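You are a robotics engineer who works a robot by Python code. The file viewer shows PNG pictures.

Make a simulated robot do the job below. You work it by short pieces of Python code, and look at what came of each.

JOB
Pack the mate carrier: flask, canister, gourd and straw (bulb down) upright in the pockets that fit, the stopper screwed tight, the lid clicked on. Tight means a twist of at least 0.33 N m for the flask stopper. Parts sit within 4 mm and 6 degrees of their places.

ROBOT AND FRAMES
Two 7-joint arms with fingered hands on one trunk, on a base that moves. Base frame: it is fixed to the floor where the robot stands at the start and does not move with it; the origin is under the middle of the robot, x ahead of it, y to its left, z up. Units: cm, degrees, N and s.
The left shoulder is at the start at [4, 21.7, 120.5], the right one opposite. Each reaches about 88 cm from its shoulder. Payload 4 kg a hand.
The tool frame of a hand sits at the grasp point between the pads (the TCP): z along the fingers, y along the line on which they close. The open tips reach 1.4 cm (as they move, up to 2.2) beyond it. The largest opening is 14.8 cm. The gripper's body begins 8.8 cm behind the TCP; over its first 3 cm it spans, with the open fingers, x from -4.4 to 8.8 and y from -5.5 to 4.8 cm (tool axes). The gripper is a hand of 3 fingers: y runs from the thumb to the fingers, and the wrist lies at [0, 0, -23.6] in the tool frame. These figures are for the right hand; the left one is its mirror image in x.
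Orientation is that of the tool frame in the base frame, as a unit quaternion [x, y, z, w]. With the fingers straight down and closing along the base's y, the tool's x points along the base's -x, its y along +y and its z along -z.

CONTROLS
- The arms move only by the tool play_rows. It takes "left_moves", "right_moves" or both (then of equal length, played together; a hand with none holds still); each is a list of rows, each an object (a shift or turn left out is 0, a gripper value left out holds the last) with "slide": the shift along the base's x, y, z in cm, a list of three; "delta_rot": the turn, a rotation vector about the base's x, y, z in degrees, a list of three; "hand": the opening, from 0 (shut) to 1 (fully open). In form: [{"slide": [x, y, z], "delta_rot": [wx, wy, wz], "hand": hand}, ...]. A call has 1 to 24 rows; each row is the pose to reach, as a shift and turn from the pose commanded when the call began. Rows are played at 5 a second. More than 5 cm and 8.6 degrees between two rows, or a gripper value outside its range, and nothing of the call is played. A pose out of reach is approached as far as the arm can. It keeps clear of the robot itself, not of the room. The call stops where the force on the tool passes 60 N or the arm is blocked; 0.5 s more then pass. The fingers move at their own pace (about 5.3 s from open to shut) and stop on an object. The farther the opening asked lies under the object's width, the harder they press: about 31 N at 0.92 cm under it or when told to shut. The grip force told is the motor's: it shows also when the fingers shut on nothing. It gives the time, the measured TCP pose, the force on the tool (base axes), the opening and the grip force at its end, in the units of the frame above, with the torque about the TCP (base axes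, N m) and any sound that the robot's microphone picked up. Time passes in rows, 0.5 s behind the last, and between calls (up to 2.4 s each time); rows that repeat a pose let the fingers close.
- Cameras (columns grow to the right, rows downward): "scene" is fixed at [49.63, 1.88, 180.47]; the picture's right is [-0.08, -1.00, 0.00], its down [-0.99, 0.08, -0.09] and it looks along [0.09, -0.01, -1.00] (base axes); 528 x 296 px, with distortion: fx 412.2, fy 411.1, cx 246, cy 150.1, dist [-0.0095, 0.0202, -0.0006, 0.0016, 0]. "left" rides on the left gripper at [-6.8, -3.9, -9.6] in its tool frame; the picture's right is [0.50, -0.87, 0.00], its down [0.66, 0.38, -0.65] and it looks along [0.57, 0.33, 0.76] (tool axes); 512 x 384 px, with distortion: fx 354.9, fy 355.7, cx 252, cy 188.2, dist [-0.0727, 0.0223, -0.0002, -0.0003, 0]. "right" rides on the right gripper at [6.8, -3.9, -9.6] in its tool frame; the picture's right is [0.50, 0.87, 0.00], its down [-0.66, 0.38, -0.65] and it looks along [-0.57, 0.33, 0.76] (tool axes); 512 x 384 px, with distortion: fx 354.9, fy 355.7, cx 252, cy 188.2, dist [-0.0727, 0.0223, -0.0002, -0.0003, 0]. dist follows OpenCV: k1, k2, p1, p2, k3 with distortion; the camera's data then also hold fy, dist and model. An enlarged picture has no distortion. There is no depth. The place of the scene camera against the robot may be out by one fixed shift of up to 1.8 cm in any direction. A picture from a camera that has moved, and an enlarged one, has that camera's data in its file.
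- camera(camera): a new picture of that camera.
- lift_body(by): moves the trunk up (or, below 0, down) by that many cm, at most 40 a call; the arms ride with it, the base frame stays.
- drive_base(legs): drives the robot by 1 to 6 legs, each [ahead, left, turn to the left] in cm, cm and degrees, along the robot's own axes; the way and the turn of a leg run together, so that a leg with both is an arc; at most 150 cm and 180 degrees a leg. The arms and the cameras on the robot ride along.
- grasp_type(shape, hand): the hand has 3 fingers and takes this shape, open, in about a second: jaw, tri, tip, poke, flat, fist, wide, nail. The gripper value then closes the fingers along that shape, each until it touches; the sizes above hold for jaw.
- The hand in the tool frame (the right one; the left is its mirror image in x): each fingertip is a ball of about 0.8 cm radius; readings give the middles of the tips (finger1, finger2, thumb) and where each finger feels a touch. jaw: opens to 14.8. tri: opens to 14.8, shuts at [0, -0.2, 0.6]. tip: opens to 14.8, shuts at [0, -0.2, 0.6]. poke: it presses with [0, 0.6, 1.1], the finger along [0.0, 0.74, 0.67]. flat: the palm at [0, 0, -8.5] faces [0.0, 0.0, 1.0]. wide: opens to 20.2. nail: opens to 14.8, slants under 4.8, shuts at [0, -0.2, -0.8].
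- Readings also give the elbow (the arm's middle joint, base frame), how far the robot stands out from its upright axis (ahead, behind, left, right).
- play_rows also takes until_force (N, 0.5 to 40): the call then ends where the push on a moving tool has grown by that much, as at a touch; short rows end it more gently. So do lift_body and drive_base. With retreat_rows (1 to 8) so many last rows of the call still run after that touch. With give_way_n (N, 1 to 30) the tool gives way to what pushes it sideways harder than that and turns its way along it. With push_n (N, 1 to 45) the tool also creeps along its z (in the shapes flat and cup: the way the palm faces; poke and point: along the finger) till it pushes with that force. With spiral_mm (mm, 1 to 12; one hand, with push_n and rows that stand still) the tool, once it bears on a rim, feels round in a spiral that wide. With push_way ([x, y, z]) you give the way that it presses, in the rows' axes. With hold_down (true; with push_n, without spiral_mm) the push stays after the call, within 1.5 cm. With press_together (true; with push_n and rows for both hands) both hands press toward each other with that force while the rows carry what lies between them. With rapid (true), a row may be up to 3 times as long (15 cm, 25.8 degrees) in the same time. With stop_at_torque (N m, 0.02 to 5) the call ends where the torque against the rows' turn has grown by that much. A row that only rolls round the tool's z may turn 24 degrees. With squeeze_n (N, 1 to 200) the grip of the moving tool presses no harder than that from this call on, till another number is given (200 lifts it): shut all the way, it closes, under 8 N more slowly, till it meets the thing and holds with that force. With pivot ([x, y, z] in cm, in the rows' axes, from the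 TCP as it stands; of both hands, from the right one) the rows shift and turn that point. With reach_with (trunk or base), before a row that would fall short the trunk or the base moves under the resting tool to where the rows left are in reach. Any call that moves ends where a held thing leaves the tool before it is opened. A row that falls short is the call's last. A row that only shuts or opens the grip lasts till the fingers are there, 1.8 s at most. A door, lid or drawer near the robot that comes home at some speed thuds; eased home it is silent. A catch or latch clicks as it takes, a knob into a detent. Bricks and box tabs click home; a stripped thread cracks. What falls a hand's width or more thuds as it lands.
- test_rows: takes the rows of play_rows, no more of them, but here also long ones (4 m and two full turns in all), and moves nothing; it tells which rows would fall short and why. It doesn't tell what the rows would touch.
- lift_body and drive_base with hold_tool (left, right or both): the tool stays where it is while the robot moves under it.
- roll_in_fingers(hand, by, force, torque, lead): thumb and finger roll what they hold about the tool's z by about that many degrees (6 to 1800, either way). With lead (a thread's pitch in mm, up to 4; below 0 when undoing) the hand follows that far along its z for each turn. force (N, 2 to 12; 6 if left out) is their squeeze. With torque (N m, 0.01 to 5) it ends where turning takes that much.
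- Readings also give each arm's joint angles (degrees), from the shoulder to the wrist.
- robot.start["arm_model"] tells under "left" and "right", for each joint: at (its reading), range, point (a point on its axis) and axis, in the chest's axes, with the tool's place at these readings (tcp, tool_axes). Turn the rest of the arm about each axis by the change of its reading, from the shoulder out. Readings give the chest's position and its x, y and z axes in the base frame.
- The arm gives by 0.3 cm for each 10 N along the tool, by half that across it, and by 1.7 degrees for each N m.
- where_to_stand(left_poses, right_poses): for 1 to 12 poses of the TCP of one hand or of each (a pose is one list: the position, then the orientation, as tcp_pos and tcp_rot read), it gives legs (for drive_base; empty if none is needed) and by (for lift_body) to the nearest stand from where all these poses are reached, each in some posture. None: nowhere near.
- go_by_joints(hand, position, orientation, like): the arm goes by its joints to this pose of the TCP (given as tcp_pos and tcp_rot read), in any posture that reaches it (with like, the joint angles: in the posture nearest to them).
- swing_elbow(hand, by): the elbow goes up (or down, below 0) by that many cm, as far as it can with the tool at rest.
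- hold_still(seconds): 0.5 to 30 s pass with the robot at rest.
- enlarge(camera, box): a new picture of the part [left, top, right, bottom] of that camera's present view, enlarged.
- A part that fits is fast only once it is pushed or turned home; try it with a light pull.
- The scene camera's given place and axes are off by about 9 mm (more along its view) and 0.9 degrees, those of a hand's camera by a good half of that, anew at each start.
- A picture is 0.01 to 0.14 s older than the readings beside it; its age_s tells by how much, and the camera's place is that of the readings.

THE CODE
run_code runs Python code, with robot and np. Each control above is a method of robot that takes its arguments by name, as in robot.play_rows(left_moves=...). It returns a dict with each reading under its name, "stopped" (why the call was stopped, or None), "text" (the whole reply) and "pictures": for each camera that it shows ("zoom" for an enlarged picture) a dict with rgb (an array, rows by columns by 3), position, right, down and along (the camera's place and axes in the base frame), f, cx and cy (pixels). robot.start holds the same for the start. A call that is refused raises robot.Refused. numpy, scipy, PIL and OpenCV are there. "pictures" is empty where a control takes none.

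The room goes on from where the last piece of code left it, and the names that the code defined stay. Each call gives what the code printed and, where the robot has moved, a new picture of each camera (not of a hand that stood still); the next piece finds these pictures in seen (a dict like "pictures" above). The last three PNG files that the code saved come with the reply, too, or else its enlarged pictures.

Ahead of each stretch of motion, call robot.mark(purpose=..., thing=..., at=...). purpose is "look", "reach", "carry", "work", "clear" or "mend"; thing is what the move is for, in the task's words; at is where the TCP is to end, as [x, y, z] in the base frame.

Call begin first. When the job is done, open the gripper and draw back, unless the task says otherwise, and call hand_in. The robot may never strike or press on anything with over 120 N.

Request:
begin()

```text
The code runs in /workdir/runs/start0.
t: 0.0
left_tcp_pos: [48.64, 25.23, 114.1]
left_tcp_rot: [0.0, 1.0, -0.001, 0.0]
left_ft_force: [1.0, 0.3, 0.1]
left_wrist_torque: [-0.02, -0.02, -0.01]
left_opening: 14.76
left_grip_force: 0.1
left_shape: jaw
left_fingertips: [[-7.18, 4.11, 0.58], [7.11, 4.06, 0.55], [0.0, -8.17, 0.64]]
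left_joint angles: [111.6, 44.9, -89.8, 97.1, -119.4, 129.5, -82.4]
left_elbow: [30.08, 45.16, 130.51]
right_tcp_pos: [35.73, -13.9, 117.79]
right_tcp_rot: [0.001, 1.0, 0.0, -0.001]
right_ft_force: [-0.3, -0.7, 0.0]
right_wrist_torque: [0.01, 0.01, 0.01]
right_opening: 14.79
right_grip_force: 0.0
right_shape: jaw
right_fingertips: [[7.07, 4.11, 0.54], [-7.09, 4.13, 0.59], [-0.04, -8.15, 0.57]]
right_joint angles: [109.9, 34.8, -71.2, 119.3, -110.7, 135.7, 131.1]
right_elbow: [33.37, -40.14, 132.29]
trunk travel left (down, up): [-37.5, 13.0]
robot x, y, heading: [0.06, -0.08, -0.1]
stands out: [58.1, 27.6, 52.1, 47.2]
chest position: [0.52, 0.03, 120.36]
chest axes: [[1.0, 0.0, -0.0044], [0.0, 1.0, -0.0004], [0.0044, 0.0004, 1.0]]
at 0 s; pictures: scene, right, left
```

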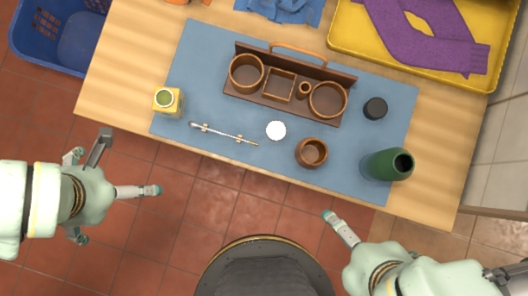

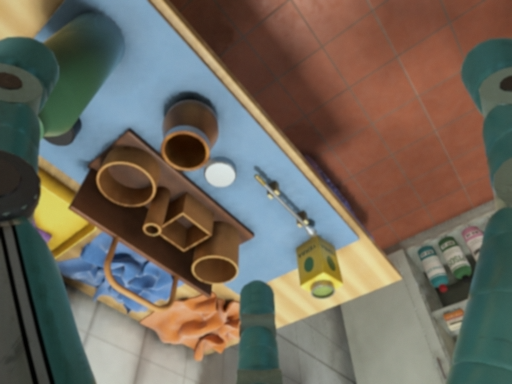

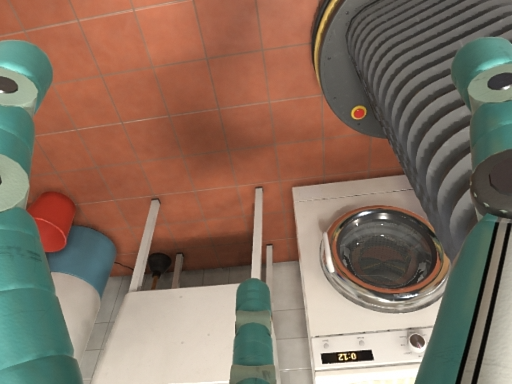

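```python
print(robot.start.keys())
for k,v in robot.start['pictures'].items():
    print(k,{a:b for a,b in v.items() if a!='rgb'})
print(robot.start['arm_model'])
from PIL import Image
z1=robot.enlarge(camera='scene',box=[140,10,440,215])
print(z1['text']); print({a:b for a,b in z1['pictures']['zoom'].items() if a!='rgb'}, z1['pictures']['zoom']['rgb'].shape)
z2=robot.enlarge(camera='right',box=[40,60,360,320])
```

```text
dict_keys(['stopped', 'text', 't', 'left_tcp_pos', 'left_tcp_rot', 'left_ft_force', 'left_wrist_torque', 'left_opening', 'left_grip_force', 'left_shape', 'left_fingertips', 'left_joint angles', 'left_elbow', 'right_tcp_pos', 'right_tcp_rot', 'right_ft_force', 'right_wrist_torque', 'right_opening', 'right_grip_force', 'right_shape', 'right_fingertips', 'right_joint angles', 'right_elbow', 'trunk travel left (down, up)', 'robot x, y, heading', 'stands out', 'chest position', 'chest axes', 'pictures', 'arm_model'])
scene {'position': array([ 49.63,   1.88, 180.47]), 'right': array([-0.0762, -0.9971,  0.    ]), 'down': array([-0.9933,  0.0759, -0.0877]), 'along': array([ 0.0874, -0.0067, -0.9961]), 'f': 412.2, 'cx': 246.0, 'cy': 150.1, 'fy': 411.1, 'dist': array([-0.0095,  0.0202, -0.0006,  0.0016,  0.    ]), 'model': 'radial', 'age_s': 0.063}
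right {'position': array([ 28.97, -17.54, 127.49]), 'right': array([-0.4978,  0.8673,  0.003 ]), 'down': array([0.6579, 0.3754, 0.6529]), 'along': array([ 0.5651,  0.327 , -0.7575]), 'f': 354.9, 'cx': 252.0, 'cy': 188.2, 'fy': 355.7, 'dist': array([-0.0727,  0.0223, -0.0002, -0.0003,  0.    ]), 'model': 'radial', 'age_s': 0.035}
left {'position': array([ 55.45,  21.37, 123.78]), 'right': array([-4.998e-01, -8.661e-01, -1.000e-04]), 'down': array([-0.6546,  0.3777,  0.6548]), 'along': array([-0.5671,  0.3274, -0.7558]), 'f': 354.9, 'cx': 252.0, 'cy': 188.2, 'fy': 355.7, 'dist': array([-0.0727,  0.0223, -0.0002, -0.0003,  0.    ]), 'model': 'radial', 'age_s': 0.04}
{'left': {'at': [111.6, 44.94, -89.83, 97.14, -119.42, 129.46, -82.43], 'range': [[-66.0, 170.0], [-23.0, 147.0], [-147.0, 147.0], [2.0, 144.0], [-164.0, 164.0], [-164.0, 164.0], [-172.0, 172.0]], 'point': [[3.47, 14.59, 0.1], [3.47, 21.61, 0.11], [10.67, 29.35, 3.0], [29.44, 45.28, 10.53], [36.69, 40.09, 13.47], [47.41, 25.17, 17.82], [47.46, 25.17, 12.32]], 'axis': [[0.0, -1.0, -0.0004], [-0.3721, -0.0004, 0.9282], [-0.657, -0.7063, -0.2637], [0.3741, -0.0017, -0.9274], [-0.5678, 0.7902, -0.2305], [0.11, 0.8582, 0.5013], [-0.0078, -0.0004, 1.0]], 'slides': [False, False, False, False, False, False, False], 'tcp': [47.6, 25.18, -5.74], 'tool_axes': [[-1.0, -0.0003, -0.0078], [-0.0003, 1.0, 0.0004], [0.0078, 0.0004, -1.0]]}, 'right': {'at': [109.92, 34.8, -71.19, 119.34, -110.7, 135.65, 131.13], 'range': [[-66.0, 170.0], [-23.0, 147.0], [-147.0, 147.0], [2.0, 144.0], [-164.0, 164.0], [-164.0, 164.0], [-172.0, 172.0]], 'point': [[3.47, -14.69, 0.09], [3.47, -21.7, 0.09], [11.92, -27.96, 3.19], [32.82, -40.22, 11.89], [35.13, -32.06, 15.91], [34.52, -13.98, 21.35], [34.55, -13.97, 15.85]], 'axis': [[0.0, -1.0, -0.0004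], [0.3448, 0.0004, -0.9387], [0.7708, -0.5709, 0.2829], [-0.4991, -0.265, 0.825], [-0.0324, 0.9571, 0.2879], [-0.5648, 0.6546, -0.5025], [0.0065, 0.0021, -1.0]], 'slides': [False, False, False, False, False, False, False], 'tcp': [34.67, -13.93, -2.22], 'tool_axes': [[-1.0, 0.0023, -0.0065], [0.0023, 1.0, 0.0021], [0.0065, 0.0021, -1.0]]}}
1.44 times; it has an f, cx and cy of its own
{'position': array([ 49.63,   1.88, 180.47]), 'right': array([-0.0762, -0.9971,  0.    ]), 'down': array([-0.9933,  0.0759, -0.0877]), 'along': array([ 0.0874, -0.0067, -0.9961]), 'f': 593.3, 'cx': 201.0, 'cy': 202.3, 'age_s': 0.063} (296, 528, 3)
at 0 s; pictures: 002_zoom.png, 003_zoom.png
```

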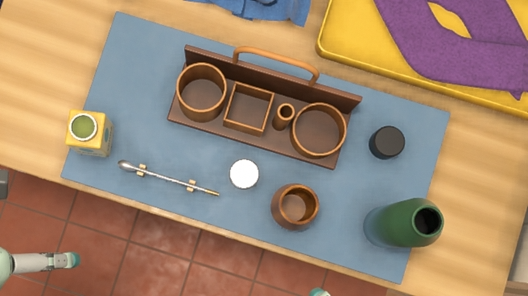

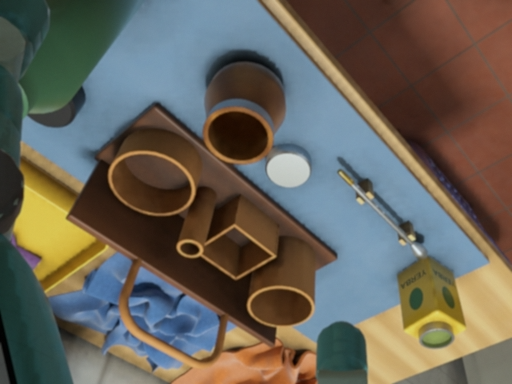

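```python
import cv2
from scipy.spatial.transform import Rotation as R
def mosaic(cam, box, k=6, S=None):
    # builds an undistorted mosaic at scale S
    W,H=(528,296) if cam=='scene' else (512,384)
    tw,th=W/k,H/k
    l,t,r,b=box
    nx=int(np.ceil((r-l-tw)/(tw*0.85)))+1; ny=int(np.ceil((b-t-th)/(th*0.85)))+1
    xs=np.linspace(l,r-tw,max(nx,1)); ys=np.linspace(t,b-th,max(ny,1))
    zs=[]
    for y in ys:
        for x in xs:
            zs.append(robot.enlarge(camera=cam,box=[float(x),float(y),float(x+tw),float(y+th)])['pictures']['zoom'])
    f=np.median([z['f'] for z in zs]) if S is None else S
    x0=min(-z['cx']/z['f'] for z in zs); x1=max((W-z['cx'])/z['f'] for z in zs)
    y0=min(-z['cy']/z['f'] for z in zs); y1=max((H-z['cy'])/z['f'] for z in zs)
    OW,OH=int((x1-x0)*f),int((y1-y0)*f)
    cx,cy=-x0*f,-y0*f
    acc=np.zeros((OH,OW,3));wt=np.zeros((OH,OW))
    for z in zs:
        s=f/z['f']
        M=np.array([[s,0,cx-s*z['cx']],[0,s,cy-s*z['cy']]])
        m=np.zeros((H,W),np.float32); m[2:-2,2:-2]=1
        im=cv2.warpAffine(z['rgb'].astype(np.float32),M,(OW,OH),flags=cv2.INTER_CUBIC)
        mm=cv2.warpAffine(m,M,(OW,OH))
        acc+=im*mm[...,None]; wt+=mm
    out=np.clip(acc/np.maximum(wt,1e-6)[...,None],0,255).astype(np.uint8)
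    z=zs[0]
    return dict(rgb=out,position=z['position'],right=z['right'],down=z['down'],along=z['along'],f=f,cx=cx,cy=cy),zs
MS,zs=mosaic('scene',[140,20,430,215],k=6)
print(MS['rgb'].shape,MS['f'],MS['cx'],MS['cy'],[ (z['f'],z['along']) for z in zs[:3]])
Image.fromarray(MS['rgb']).save('ms.png')
MR,zs=mosaic('right',[30,5,370,325],k=4)
print(MR['rgb'].shape,MR['f'],MR['cx'],MR['cy'],[ (z['f'],z['along']) for z in zs[:3]])
Image.fromarray(MR['rgb']).save('mr.png')
```

```text
(1170, 1736, 3) 2465.3 636.1095083299473 780.962161722877 [(2461.0, array([ 0.0874, -0.0067, -0.9961])), (2465.3, array([ 0.0874, -0.0067, -0.9961])), (2469.6, array([ 0.0874, -0.0067, -0.9961]))]
(1286, 1368, 3) 1374.1 895.500639290012 736.7598450661853 [(1329.6, array([ 0.5651,  0.327 , -0.7575])), (1362.8, array([ 0.5651,  0.327 , -0.7575])), (1361.6, array([ 0.5651,  0.327 , -0.7575]))]
at 0 s; pictures: ms.png, mr.png
```

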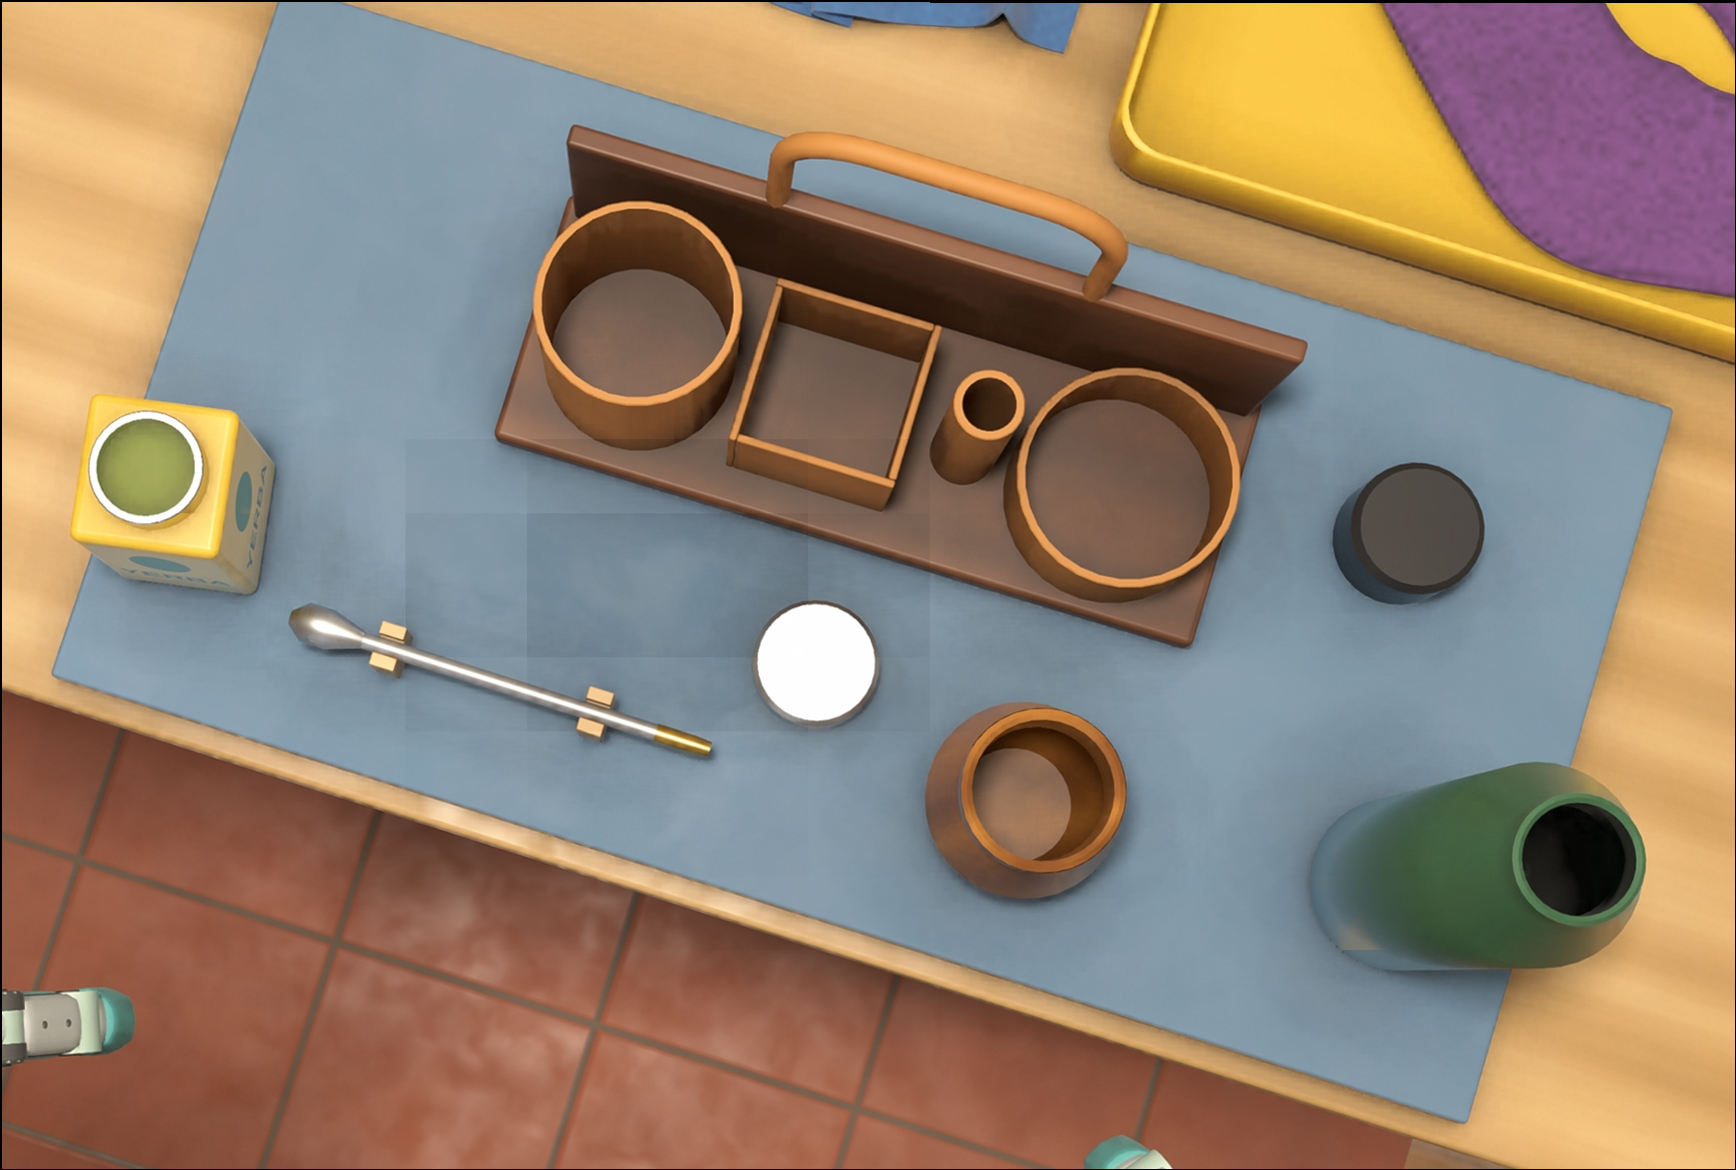

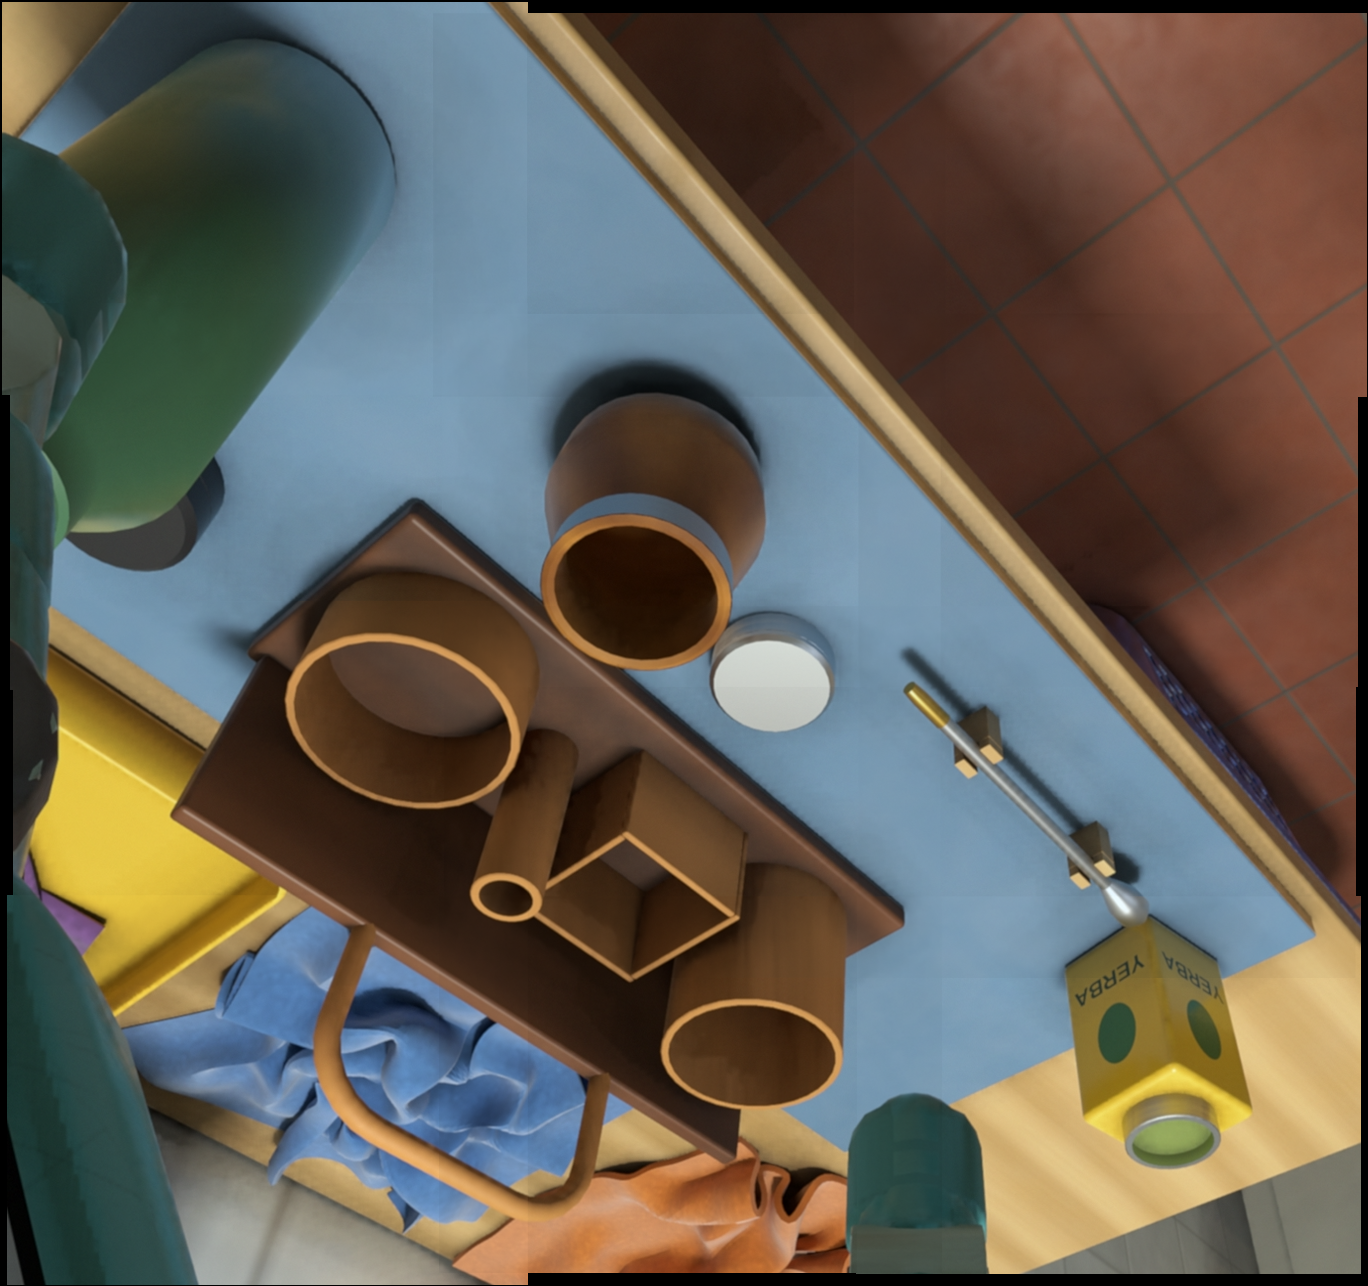

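```python
np.set_printoptions(precision=2,suppress=True,linewidth=160)
def ray(c,uv):
    d=np.array(c['along'])+np.array(c['right'])*(uv[0]-c['cx'])/c['f']+np.array(c['down'])*(uv[1]-c['cy'])/c.get('fy',c['f'])
    return np.array(c['position'],float),d/np.linalg.norm(d)
def tri(obs):
    A=np.zeros((3,3));b=np.zeros(3)
    rs=[ray(c,uv) for c,uv in obs]
    for p,d in rs:
        M=np.eye(3)-np.outer(d,d);A+=M;b+=M@p
    X=np.linalg.solve(A,b)
    return X,[float(np.round(np.linalg.norm(np.cross(X-p,d)),2)) for p,d in rs]
def onz(c,uv,z):
    p,d=ray(c,uv);return p+d*(z-p[2])/d[2]
def proj(c,X):
    X=np.atleast_2d(X)-c['position']
    z=X@c['along']
    return np.stack([c['cx']+c['f']*(X@c['right'])/z,c['cy']+c.get('fy',c['f'])*(X@c['down'])/z],-1)
corr=dict(mat=((52,675),(1314,936)),bFL=((497,434),(903,918)),bFR=((1191,643),(414,505)),wR=((1305,345),(175,815)),wL=((572,128),(735,1160)),
 sFR=((895,482),(626,831)),sFL=((731,438),(740,917)),sBL=((779,281),(631,981)),pS=((989,405),(507,897)),pF=((638,303),(752,1053)),pG=((1128,478),(404,720)),
 lid=((816,661),(772,685)),gourd=((1044,789),(636,591)),can=((146,467),(1172,1140)),stip=((711,749),(908,686)),
 r1=((600,695),(966,767)),r2=((591,727),(990,748)),r3=((393,630),(1080,879)),r4=((384,661),(1104,867)),canc=((216,554),(1174,1066)))
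for k,(a,b) in corr.items(): print(k,*tri([(MS,a),(MR,b)]))
s=robot.start
for h in('left','right'):
    T=R.from_quat(s[h+'_tcp_rot']).apply(s[h+'_fingertips'])+s[h+'_tcp_pos']
    print(h,T,proj(MS,T))
```

```text
mat [63.36 24.56 83.68] [0.94, 0.94]
bFL [71.76  6.47 83.92] [0.97, 0.97]
bFR [ 61.74 -20.44  82.8 ] [0.89, 0.89]
wR [ 71.2  -23.43  92.51] [0.74, 0.74]
wL [80.7   2.72 93.14] [1.06, 1.06]
sFR [67.75 -8.47 89.  ] [0.94, 0.94]
sFL [69.78 -2.47 89.31] [0.92, 0.92]
sBL [75.7  -4.78 89.38] [0.86, 0.86]
pS [ 69.74 -11.78  92.38] [0.81, 0.81]
pF [74.45  0.63 92.01] [0.88, 0.88]
pG [ 67.69 -17.62  87.55] [0.78, 0.78]
lid [61.72 -5.37 84.48] [0.93, 0.93]
gourd [ 55.69 -12.78  90.67] [0.86, 0.86]
can [69.21 18.6  93.5 ] [0.93, 0.93]
stip [58.41 -1.   85.5 ] [0.94, 0.94]
r1 [60.78  3.12 85.71] [0.95, 0.95]
r2 [59.58  3.54 85.48] [0.94, 0.94]
r3 [63.84 10.89 85.87] [0.96, 0.96]
r4 [62.63 11.3  85.96] [0.97, 0.97]
canc [66.06 16.49 92.34] [0.96, 0.96]
left [[ 55.82  29.34 113.51]
 [ 41.53  29.29 113.54]
 [ 48.64  17.06 113.48]] [[-387.85  847.43]
 [-365.08 1380.49]
 [  78.2  1077.74]]
right [[ 28.67  -9.78 117.26]
 [ 42.83  -9.78 117.19]
 [ 35.75 -22.05 117.22]] [[1168.58 1807.31]
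 [1115.15 1231.35]
 [1627.71 1477.97]]
at 0 s; pictures: none, as the robot has not moved
```

```python
MSL,_=mosaic('scene',[0,115,180,260],k=6)
Image.fromarray(MSL['rgb']).save('msl.png')
MSR,_=mosaic('scene',[300,190,528,296],k=6)
Image.fromarray(MSR['rgb']).save('msr.png')
MRF,_=mosaic('right',[0,0,512,384],k=3)
Image.fromarray(MRF['rgb']).save('mrf.png')
MLF,_=mosaic('left',[0,0,512,384],k=3)
def tips(s,h): return R.from_quat(s[h+'_tcp_rot']).apply(s[h+'_fingertips'])+s[h+'_tcp_pos']
print(proj(MSL,tips(s,'left')),proj(MSR,tips(s,'right')),proj(MRF,tips(s,'right')),proj(MLF,tips(s,'left')))
```

```text
[[451.71 276.79]
 [474.43 808.5 ]
 [916.59 506.52]] [[211.11 786.87]
 [157.68 210.91]
 [670.24 457.53]] [[1442.48  167.03]
 [ 743.96  859.99]
 [  23.13  170.45]] [[  48.    169.33]
 [ 760.8   864.62]
 [1462.36  176.17]]
at 0 s; pictures: msl.png, msr.png, mrf.png
```

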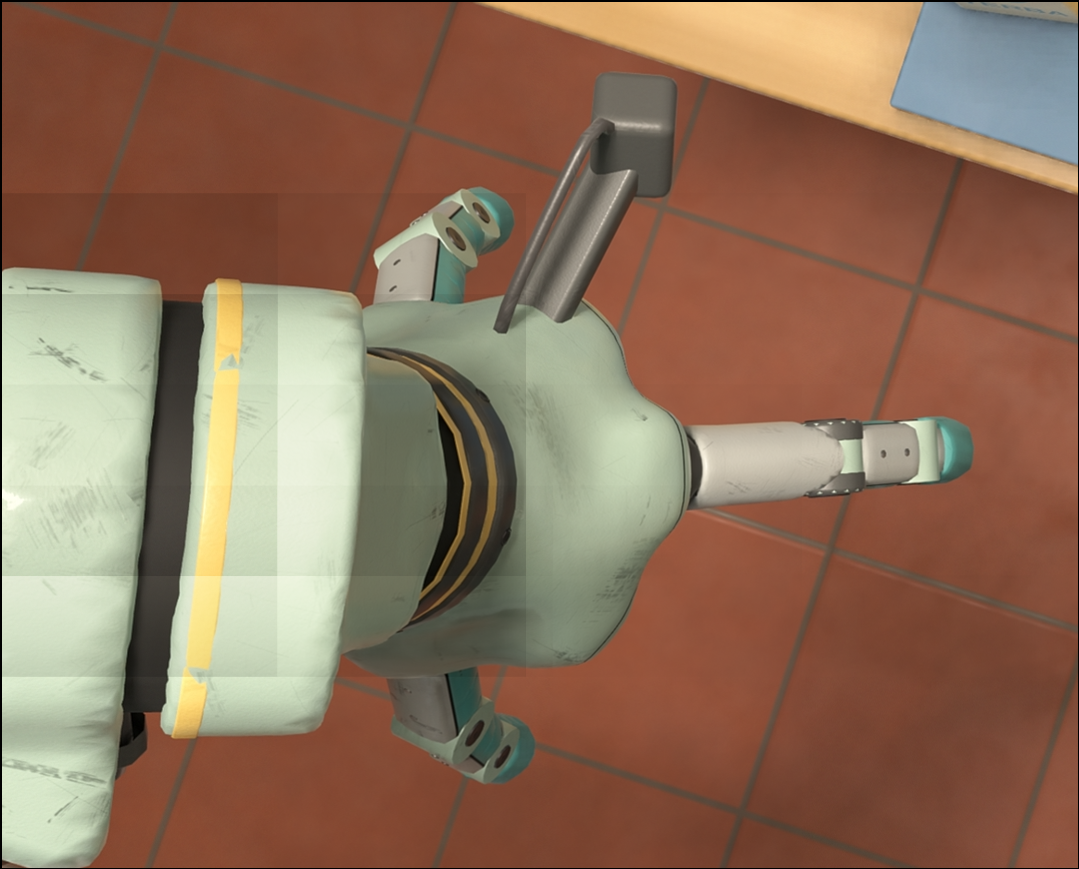

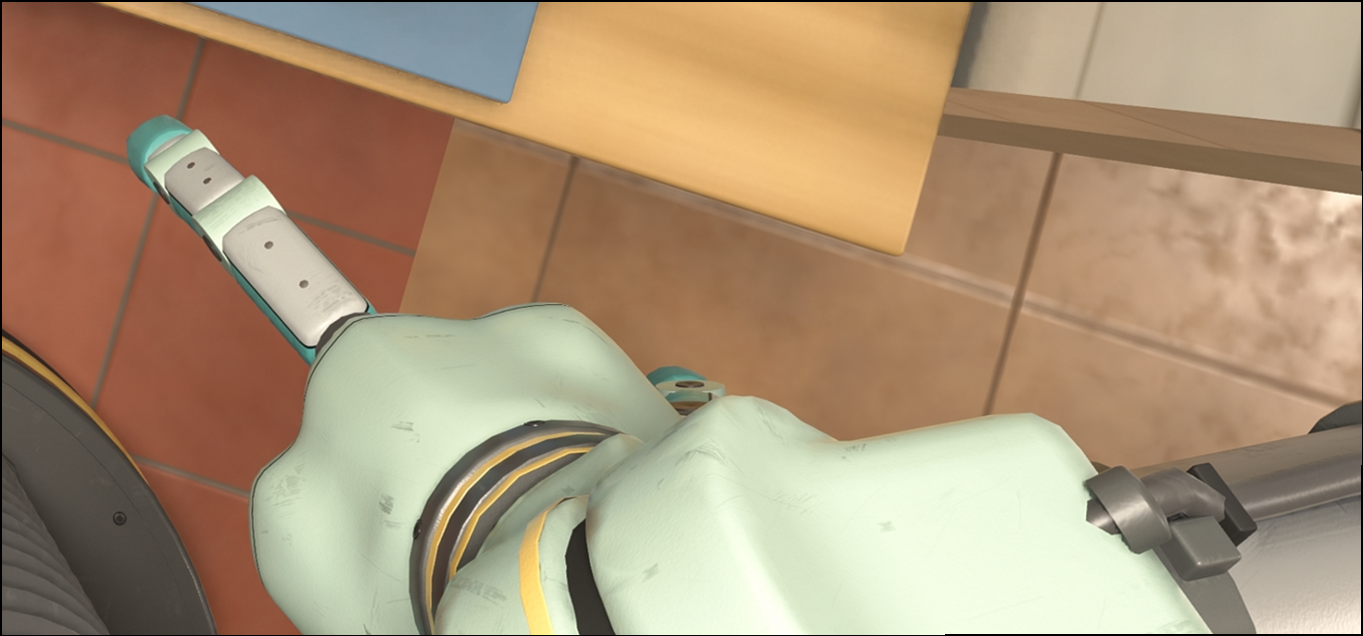

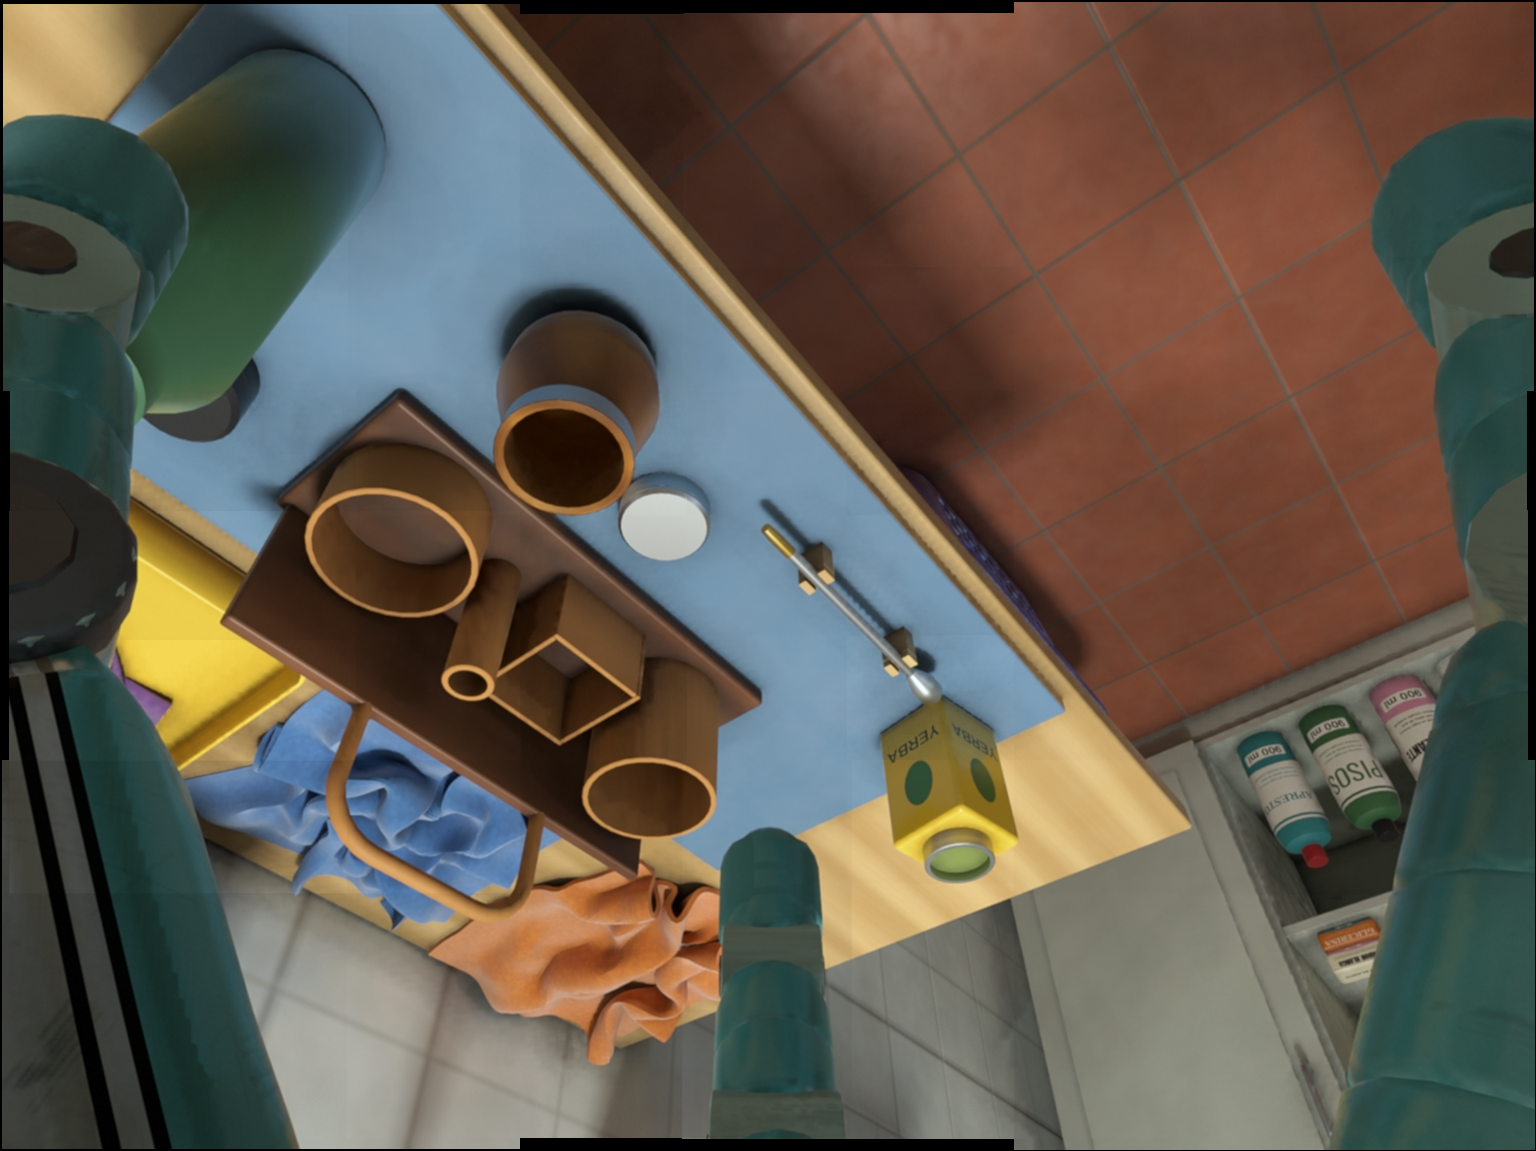

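```python
from scipy.optimize import least_squares
def Rc(c):
    M=np.stack([c['right'],c['down'],c['along']],1); U,_,Vt=np.linalg.svd(M); return U@Vt
def corrected(c,e):
    M=Rc(c); M2=M@R.from_rotvec(np.radians(e[3:6])).as_matrix()
    d=dict(c); d['position']=np.array(c['position'])+M@e[:3]; d['right'],d['down'],d['along']=M2.T
    return d
tl,tr=tips(s,'left'),tips(s,'right')
known=[(MSL,tl[0],(484,218)),(MSL,tl[1],(504,748)),(MSL,tl[2],(943,449)),(MSR,tr[1],(161,148)),(MSR,tr[2],(678,396))]
names=list(corr)
def res(x):
    es,er=x[:6],x[6:12];P=x[12:].reshape(-1,3);r=[]
    cs,cr=corrected(MS,es),corrected(MR,er)
    for i,k in enumerate(names):
        sg=4 if k in('bFL','bFR','wR','wL','canc','stip') else 1.5
        r+=list((proj(cs,P[i])[0]-corr[k][0])/sg)+list((proj(cr,P[i])[0]-corr[k][1])/sg)
    for c,X,uv in known: r+=list((proj(corrected(c,es),X)[0]-uv)/4)
    g=lambda k:P[names.index(k)]
    for a,b in[('bFL','bFR'),('wR','wL'),('sFR','sFL'),('sFL','sBL'),('r1','r3'),('r2','r4')]: r.append((g(a)[2]-g(b)[2])/0.03)
    r+=list(es[:3]/1.3)+list(es[3:]/0.55)+list(er[:3]/0.3)+list(er[3:]/0.3)
    return np.array(r)
x0=np.r_[np.zeros(12),np.concatenate([tri([(MS,a),(MR,b)])[0] for a,b in corr.values()])]
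o=least_squares(res,x0); print(o.cost,o.x[:12])
E={'scene':o.x[:6],'right':o.x[6:12],'left':np.zeros(6)}
P0=dict(zip(names,o.x[12:].reshape(-1,3)))
for k in names: print(k,P0[k])
Image.fromarray(MLF['rgb']).save('mlf.png')
```

```text
13.117196831762765 [ 0.21  1.43 -0.73 -0.03 -0.55 -0.05 -0.37 -0.12 -0.41  0.23 -0.09 -0.09]
mat [62.8  25.11 83.1 ]
bFL [71.03  6.61 83.81]
bFR [ 60.5  -20.27  83.81]
wR [ 69.87 -23.27  93.24]
wL [79.87  2.72 93.24]
sFR [66.66 -8.46 89.5 ]
sFL [68.85 -2.46 89.5 ]
sBL [74.79 -4.76 89.51]
pS [ 68.6  -11.77  92.88]
pF [73.58  0.66 92.11]
pG [ 66.44 -17.53  88.32]
lid [60.79 -5.34 84.75]
gourd [ 54.61 -12.76  91.35]
can [68.59 18.89 93.25]
stip [57.56 -0.94 85.59]
r1 [59.99  3.22 85.66]
r2 [58.75  3.63 85.56]
r3 [63.14 11.1  85.66]
r4 [61.99 11.57 85.57]
canc [65.42 16.76 92.11]
at 0 s; pictures: mlf.png
```

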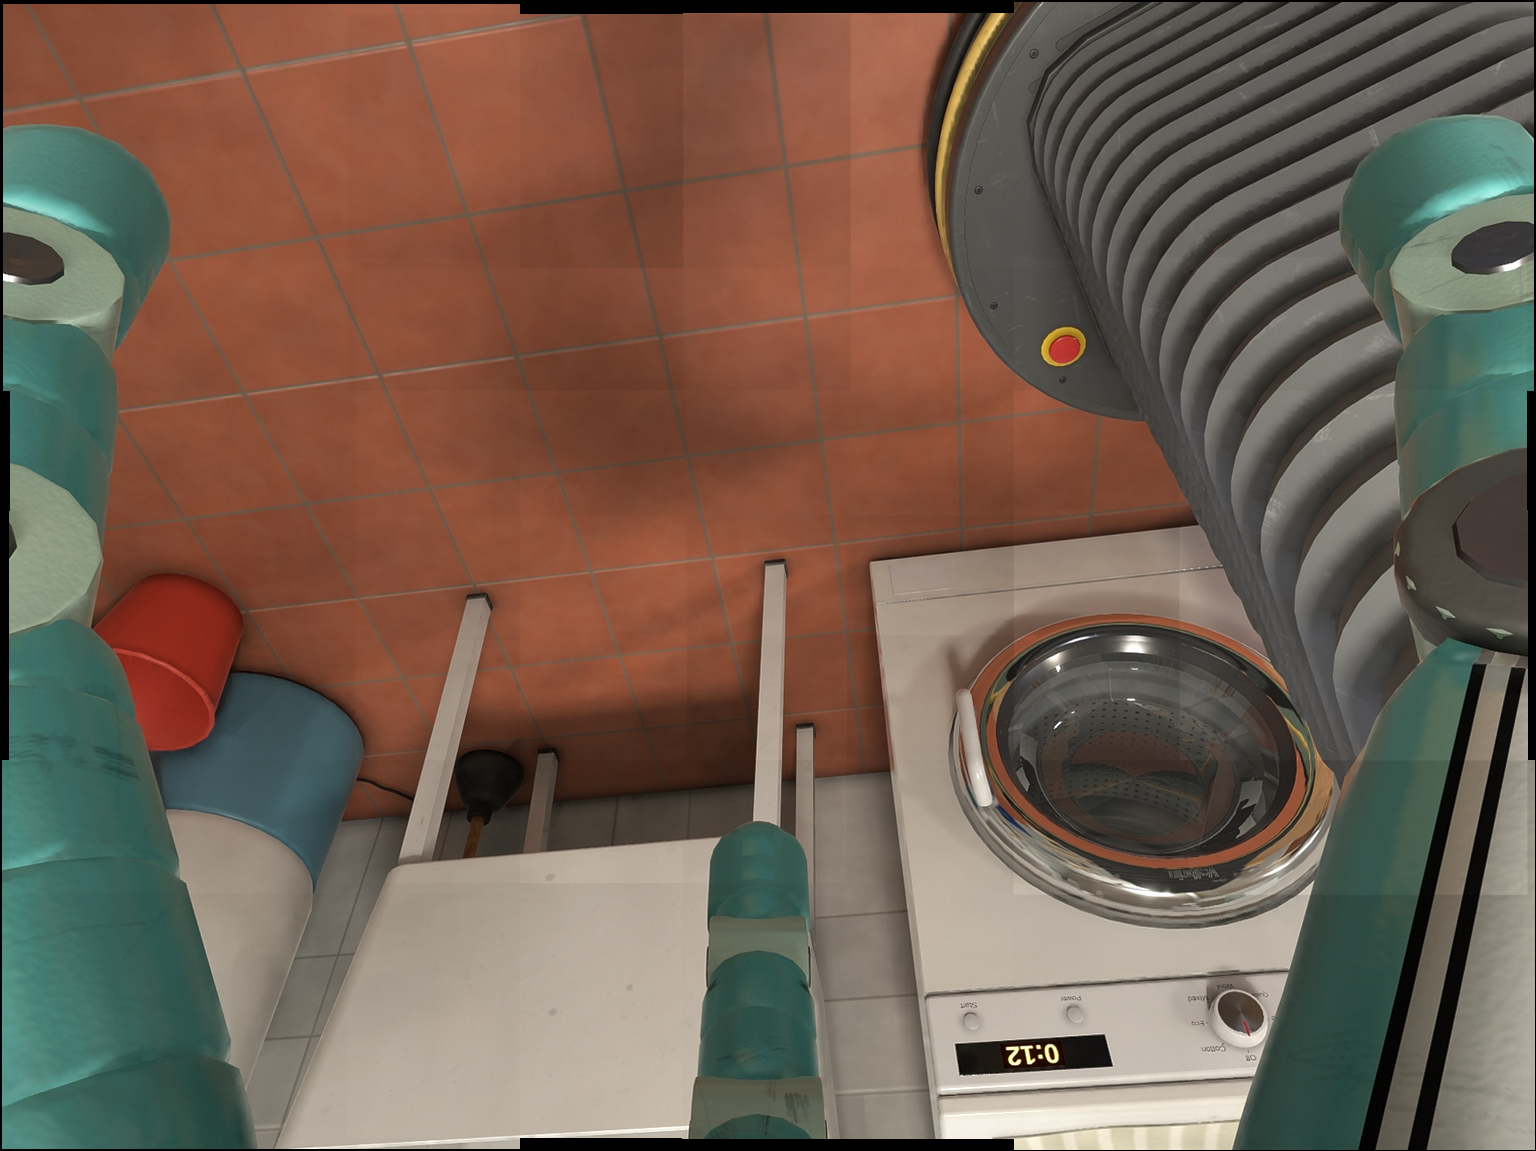

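```python
def circ(c,r,n=90,a0=0,a1=360):
    a=np.radians(np.linspace(a0,a1,n)); return np.array(c)+r*np.stack([np.cos(a),np.sin(a),0*a],1)
def draw(c,curves,col=(255,0,255),img=None):
    im=(c['rgb'].copy() if img is None else img)
    for cu in curves:
        if ((np.atleast_2d(cu)-c['position'])@c['along']).min()<0.5: continue
        p=proj(c,cu); cv2.polylines(im,[np.round(p*16).astype(np.int32)],False,col,1,cv2.LINE_AA,4)
    return im
cs,cr=corrected(MS,E['scene']),corrected(MR,E['right'])
def fitc(c,pts,z):
    P=np.array([onz(c,p,z)[:2] for p in pts]); A=np.c_[2*P,np.ones(len(P))]; q=np.linalg.lstsq(A,(P**2).sum(1),rcond=None)[0]
    return q[:2],np.sqrt(q[2]+q[:2]@q[:2])
print('flask bottom',fitc(cs,[(1311,880),(1325,832),(1365,800),(1340,948),(1395,970)],83.1),fitc(cr,[(215,48),(262,40),(320,60),(370,108),(395,170)],83.1))
for z in (100,103,104,105,106,108): print(z,fitc(cs,[(1513,860),(1645,860),(1579,794),(1579,926)],z))
for z in (98,100,102): print('sh',z,fitc(cs,[(1540,763),(1575,771),(1600,790),(1540,968),(1590,952),(1620,922)],z))
print('stopper bot',fitc(cs,[(1333,542),(1350,585),(1400,603),(1440,588)],83.1))
for z in (85,86,87): print(z,fitc(cs,[(1351,528),(1484,528),(1417,463),(1417,593)],z),fitc(cr,[(80,546),(110,564),(145,571),(180,560),(198,525)],z))
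print('lid',fitc(cs,[(754,662),(879,662),(816,601),(816,723)],84.6))
print('pF in',fitc(cs,[(543,303),(733,303),(638,209),(638,397)],92.11),'pG in',fitc(cs,[(1026,478),(1231,478),(1128,377),(1128,579)],88.32),'pS',fitc(cs,[(963,405),(1016,405),(989,378),(989,431)],92.88))
print('gourd rim',fitc(cs,[(962,789),(1126,789),(1044,708),(1044,871)],91.35),fitc(cs,[(926,800),(1028,898),(1025,702),(955,870)],87))
print('can neck',fitc(cs,[(89,467),(203,467),(146,411),(146,524)],93.25))
cc=[onz(cs,p,92.11) for p in [(92,393),(240,410),(219,559),(69,542)]]; print(cc,[np.linalg.norm(cc[i]-cc[i-1]) for i in range(4)])
print('straw',[onz(cs,p,85.4) for p in [(711,749),(655,734),(596,714),(389,648),(360,638),(325,627),(289,618)]])
print(np.linalg.norm(onz(cs,(320,603),85.4)-onz(cs,(308,646),85.4)),np.linalg.norm(onz(cs,(502,675),85.4)-onz(cs,(497,691),85.4)))
print('handle',tri([(MS,(830,146)),(MR,(530,1208))]),tri([(MS,(1085,217)),(MR,(360,1120))]))
print('table',[onz(corrected(s['pictures']['scene'],E['scene']),p,83) for p in [(74,114),(451,232)]])
```

```text
flask bottom (array([ 50.45, -27.77]), np.float64(3.493155710555604)) (array([ 50.68, -27.56]), np.float64(3.3725693780142647))
100 (array([ 50.34, -28.62]), np.float64(2.1626340157068795))
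103 (array([ 50.26, -27.5 ]), np.float64(2.082606530575129))
104 (array([ 50.23, -27.12]), np.float64(2.0559307021976685))
105 (array([ 50.21, -26.75]), np.float64(2.029254873820993))
106 (array([ 50.18, -26.37]), np.float64(2.0025790454435435))
108 (array([ 50.12, -25.62]), np.float64(1.9492273886879468))
sh 98 (array([ 50.36, -27.79]), np.float64(3.46873118055158))
sh 100 (array([ 50.31, -27.08]), np.float64(3.385218657153137))
sh 102 (array([ 50.25, -26.36]), np.float64(3.3017061337540428))
stopper bot (array([ 64.06, -29.03]), np.float64(2.5243511376150267))
85 (array([ 64.24, -29.34]), np.float64(2.600625731723464)) (array([ 65.03, -29.22]), np.float64(2.5966689927665354))
86 (array([ 64.07, -29.02]), np.float64(2.5735558789173103)) (array([ 64.18, -28.95]), np.float64(2.53588784907975))
87 (array([ 63.9 , -28.69]), np.float64(2.5464860261109274)) (array([ 63.33, -28.69]), np.float64(2.475106705428978))
lid (array([60.78, -5.37]), np.float64(2.4433314139225133))
pF in (array([73.59,  0.66]), np.float64(3.519044446895981)) pG in (array([ 66.45, -17.51]), np.float64(3.9021686616590077)) pS (array([ 68.62, -11.79]), np.float64(0.971177412750307))
gourd rim (array([ 54.6 , -12.76]), np.float64(2.98418489286914)) (array([ 54.56, -12.67]), np.float64(3.7616836487161573))
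can neck (array([68.56, 18.9 ]), np.float64(2.0739300145230763))
[array([71.76, 20.95, 92.11]), array([70.7 , 15.55, 92.11]), array([65.23, 16.65, 92.11]), array([66.28, 22.1 , 92.11])] [np.float64(5.5999833062775926), np.float64(5.503785185697645), np.float64(5.584386374633538), np.float64(5.547779296632751)]
straw [array([57.57, -0.94, 85.4 ]), array([58.32,  1.19, 85.4 ]), array([59.28,  3.43, 85.4 ]), array([62.49, 11.33, 85.4 ]), array([62.97, 12.44, 85.4 ]), array([63.51, 13.78, 85.4 ]), array([63.97, 15.17, 85.4 ])]
1.7608358115533067 0.6589531199991863
handle (array([77.38, -6.29, 99.7 ]), [0.55, 0.55]) (array([ 73.96, -14.01, 100.4 ]), [0.99, 0.99])
table [array([68.64, 42.87, 83.  ]), array([ 33.94, -44.26,  83.  ])]
at 0 s; pictures: none, as the robot has not moved
```

```python
R0=R.from_quat([0,1,0,0])
def Rz(d): return R.from_euler('z',d,degrees=True)
def down(psi): return Rz(psi)*R0
def horiz(head,pitch=0):  # left hand, tool x down, fingers along heading
    z=np.array([np.cos(np.radians(head)),np.sin(np.radians(head)),0]);x=np.array([0,0,-1.]);y=np.cross(z,x)
    return R.from_matrix(np.stack([x,y,z],1))*R.from_euler('y',pitch,degrees=True)
AM=robot.start['arm_model']
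def fk(h,q):
    m=AM[h];Rm=np.eye(3);t=np.zeros(3);pts=[]
    for i in range(7):
        p=np.array(m['point'][i]);a=np.array(m['axis'][i]);a=a/np.linalg.norm(a)
        pts.append(Rm@p+t)
        Ri=R.from_rotvec(a*np.radians(q[i]-m['at'][i])).as_matrix()
        t=Rm@(p-Ri@p)+t;Rm=Rm@Ri
    return Rm@np.array(m['tcp'])+t,R.from_matrix(Rm@np.array(m['tool_axes']).T),pts
def ik(h,p,rot,chest,head,q0):
    pc=Rz(-head).apply(np.array(p)-chest);rc=Rz(-head)*rot
    lo,hi=np.array(AM[h]['range']).T; lo=lo.copy();hi=hi.copy();lo[6]=-720;hi[6]=720
    def f(q):
        a,b,_=fk(h,q);return np.r_[a-pc,np.degrees((b*rc.inv()).as_rotvec())*0.5,0.004*(q-q0)[:6]]
    o=least_squares(f,np.clip(q0,lo+1,hi-1),bounds=(lo,hi));return o.x,np.linalg.norm(o.fun[:6])
LP=[([60.8,-5.3,84.7],down(-111)),([68.6,18.9,94],down(-101)),([70.7,-6.6,102],down(-111)),([60.5,6.4,86],down(-111.6)),([68.6,-11.8,104],horiz(-50)),([68.6,-11.8,95],horiz(-50)),([50.4,-27.6,92],horiz(-80)),([48,-17,93],horiz(-80))]
RP=[([54.6,-12.8,91],down(125)),([66.4,-17.5,99],down(125)),([64,-29,85.5],down(290)),([50.4,-27.6,104],down(290)),([50.4,-27.6,116],down(0)),([73.6,0.7,116],down(0))]
pl=lambda L:[list(map(float,p))+list(map(float,r.as_quat())) for p,r in L]
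print(robot.where_to_stand(left_poses=pl(LP),right_poses=pl(RP))['text'])
for b,hd in(((16,-3),0),((17,-5),-5),((18,-3),-8)):
    print(b,hd)
    for h,L in(('left',LP),('right',RP)):
        q=np.array(AM[h]['at'])
        for p,r in L:
            q,e=ik(h,p,r,np.array([b[0]+.5,b[1],120.4]),hd,q);print(h,p,q.round(0),round(e,2),Rz(hd).apply(fk(h,q)[2][3])+[b[0],b[1],120.4])
```

```text
legs: [[22.5, 7.5, 0.0]]
by: 0.0
(16, -3) 0
left [60.8, -5.3, 84.7] [  77.   10.  -95.   93. -134.  101. -147.] 0.0 [ 55.    21.87 112.09]
left [68.6, 18.9, 94] [  86.   40.  -89.   94. -127.  107. -171.] 0.0 [ 49.41  39.66 118.49]
left [70.7, -6.6, 102] [  95.    3.  -88.   68. -124.  115. -173.] 0.0 [ 55.97  17.38 123.64]
left [60.5, 6.4, 86] [  78.   28.  -95.  107. -134.  100. -152.] 0.0 [ 52.42  33.02 113.44]
left [68.6, -11.8, 104] [  25.   11.  -38.  117. -164.   44.  -99.] 0.01 [37.28 23.74 88.88]
left [68.6, -11.8, 95] [  20.   13.  -42.  106. -154.   25. -103.] 0.0 [33.83 25.15 87.42]
left [50.4, -27.6, 92] [  16.    4.  -55.  103. -123.   32. -144.] 0.0 [31.24 18.63 85.79]
left [48, -17, 93] [  11.   20.  -51.  119. -116.   33. -145.] 0.0 [28.28 28.74 86.4 ]
right [54.6, -12.8, 91] [  79.   31.  -89.  122. -136.  111.   20.] 0.0 [ 51.92 -40.66 114.46]
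right [66.4, -17.5, 99] [  88.   32.  -84.   98. -130.  118.   -8.] 0.0 [ 52.   -41.59 119.84]
right [64, -29, 85.5] [  72.   48.  -85.  102. -135.  102. -177.] 0.0 [ 45.05 -49.7  112.46]
right [50.4, -27.6, 104] [  93.   57.  -78.  135. -121.  124. -164.] 0.0 [ 41.68 -53.8  122.4 ]
right [50.4, -27.6, 116] [ 110.   54.  -74.  125. -114.  139. -245.] 0.0 [ 41.75 -52.37 129.52]
right [73.6, 0.7, 116] [ 108.   -6.  -88.   42. -125.  131. -268.] 0.02 [ 53.53 -17.86 132.18]
(17, -5) -5
left [60.8, -5.3, 84.7] [  77.   19.  -96.  103. -135.  100. -142.] 0.0 [ 57.54  22.22 112.23]
left [68.6, 18.9, 94] [  85.   51.  -89.  101. -127.  107. -169.] 0.0 [ 50.02  40.18 118.61]
left [70.7, -6.6, 102] [  95.   14.  -88.   81. -124.  115. -167.] 0.0 [ 58.77  18.83 123.61]
left [60.5, 6.4, 86] [  78.   37.  -95.  115. -135.  100. -149.] 0.0 [ 54.03  33.37 113.77]
left [68.6, -11.8, 104] [  20.   15.  -30.  124. -164.   47. -101.] 0.01 [37.58 23.12 87.89]
left [68.6, -11.8, 95] [  13.   17.  -34.  113. -153.   27. -106.] 0.0 [33.6  24.58 86.64]
left [50.4, -27.6, 92] [  11.    9.  -51.  110. -127.   32. -141.] 0.0 [31.7  18.72 85.15]
left [48, -17, 93] [   5.   25.  -46.  125. -117.   32. -144.] 0.0 [28.61 29.06 86.75]
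right [54.6, -12.8, 91] [  80.   22.  -90.  119. -136.  111.   20.] 0.0 [ 52.   -40.66 114.4 ]
right [66.4, -17.5, 99] [  88.   23.  -84.   95. -130.  117.   -8.] 0.0 [ 52.12 -41.67 119.95]
right [64, -29, 85.5] [  73.   39.  -86.  100. -136.  103. -177.] 0.0 [ 45.55 -50.22 111.95]
right [50.4, -27.6, 104] [  93.   48.  -78.  133. -121.  122. -161.] 0.0 [ 42.93 -54.22 122.73]
right [50.4, -27.6, 116] [ 109.   45.  -74.  123. -112.  135. -241.] 0.0 [ 42.47 -52.91 130.34]
right [73.6, 0.7, 116] [ 110.  -19.  -89.   27. -125.  132. -276.] 0.03 [ 51.32 -15.17 132.  ]
(18, -3) -8
left [60.8, -5.3, 84.7] [  77.   19.  -96.  105. -136.  100. -137.] 0.0 [ 59.87  22.36 112.2 ]
left [68.6, 18.9, 94] [  85.   53.  -89.  107. -127.  107. -164.] 0.0 [ 52.16  41.83 118.66]
left [70.7, -6.6, 102] [  95.   15.  -88.   84. -124.  115. -162.] 0.0 [ 60.92  19.69 123.61]
left [60.5, 6.4, 86] [  78.   38.  -96.  118. -135.  100. -143.] 0.0 [ 56.77  33.83 113.77]
left [68.6, -11.8, 104] [  13.    4.  -20.  127. -164.   57. -118.] 0.02 [35.63 18.17 85.6 ]
left [68.6, -11.8, 95] [   4.    2.  -17.  116. -145.   42. -137.] 0.0 [29.83 17.66 84.25]
left [50.4, -27.6, 92] [  -1.   -4.  -34.  111. -133.   52. -160.] 0.0 [25.65 13.3  84.16]
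left [48, -17, 93] [  -8.    9.  -28.  126. -125.   55. -160.] 0.0 [22.51 22.53 84.19]
right [54.6, -12.8, 91] [  80.   22.  -90.  120. -136.  112.   18.] 0.0 [ 51.02 -40.57 114.37]
right [66.4, -17.5, 99] [  88.   23.  -84.   96. -130.  118.  -10.] 0.0 [ 51.29 -41.17 119.92]
right [64, -29, 85.5] [  73.   39.  -86.   99. -136.  103. -180.] 0.0 [ 44.48 -49.27 111.9 ]
right [50.4, -27.6, 104] [  93.   48.  -78.  133. -121.  123. -165.] 0.0 [ 41.12 -53.67 122.68]
right [50.4, -27.6, 116] [ 109.   45.  -74.  123. -112.  136. -245.] 0.0 [ 40.77 -52.32 130.28]
right [73.6, 0.7, 116] [ 110.  -17.  -88.   34. -124.  131. -273.] 0.02 [ 51.99 -16.13 132.24]
at 0 s; pictures: scene
```

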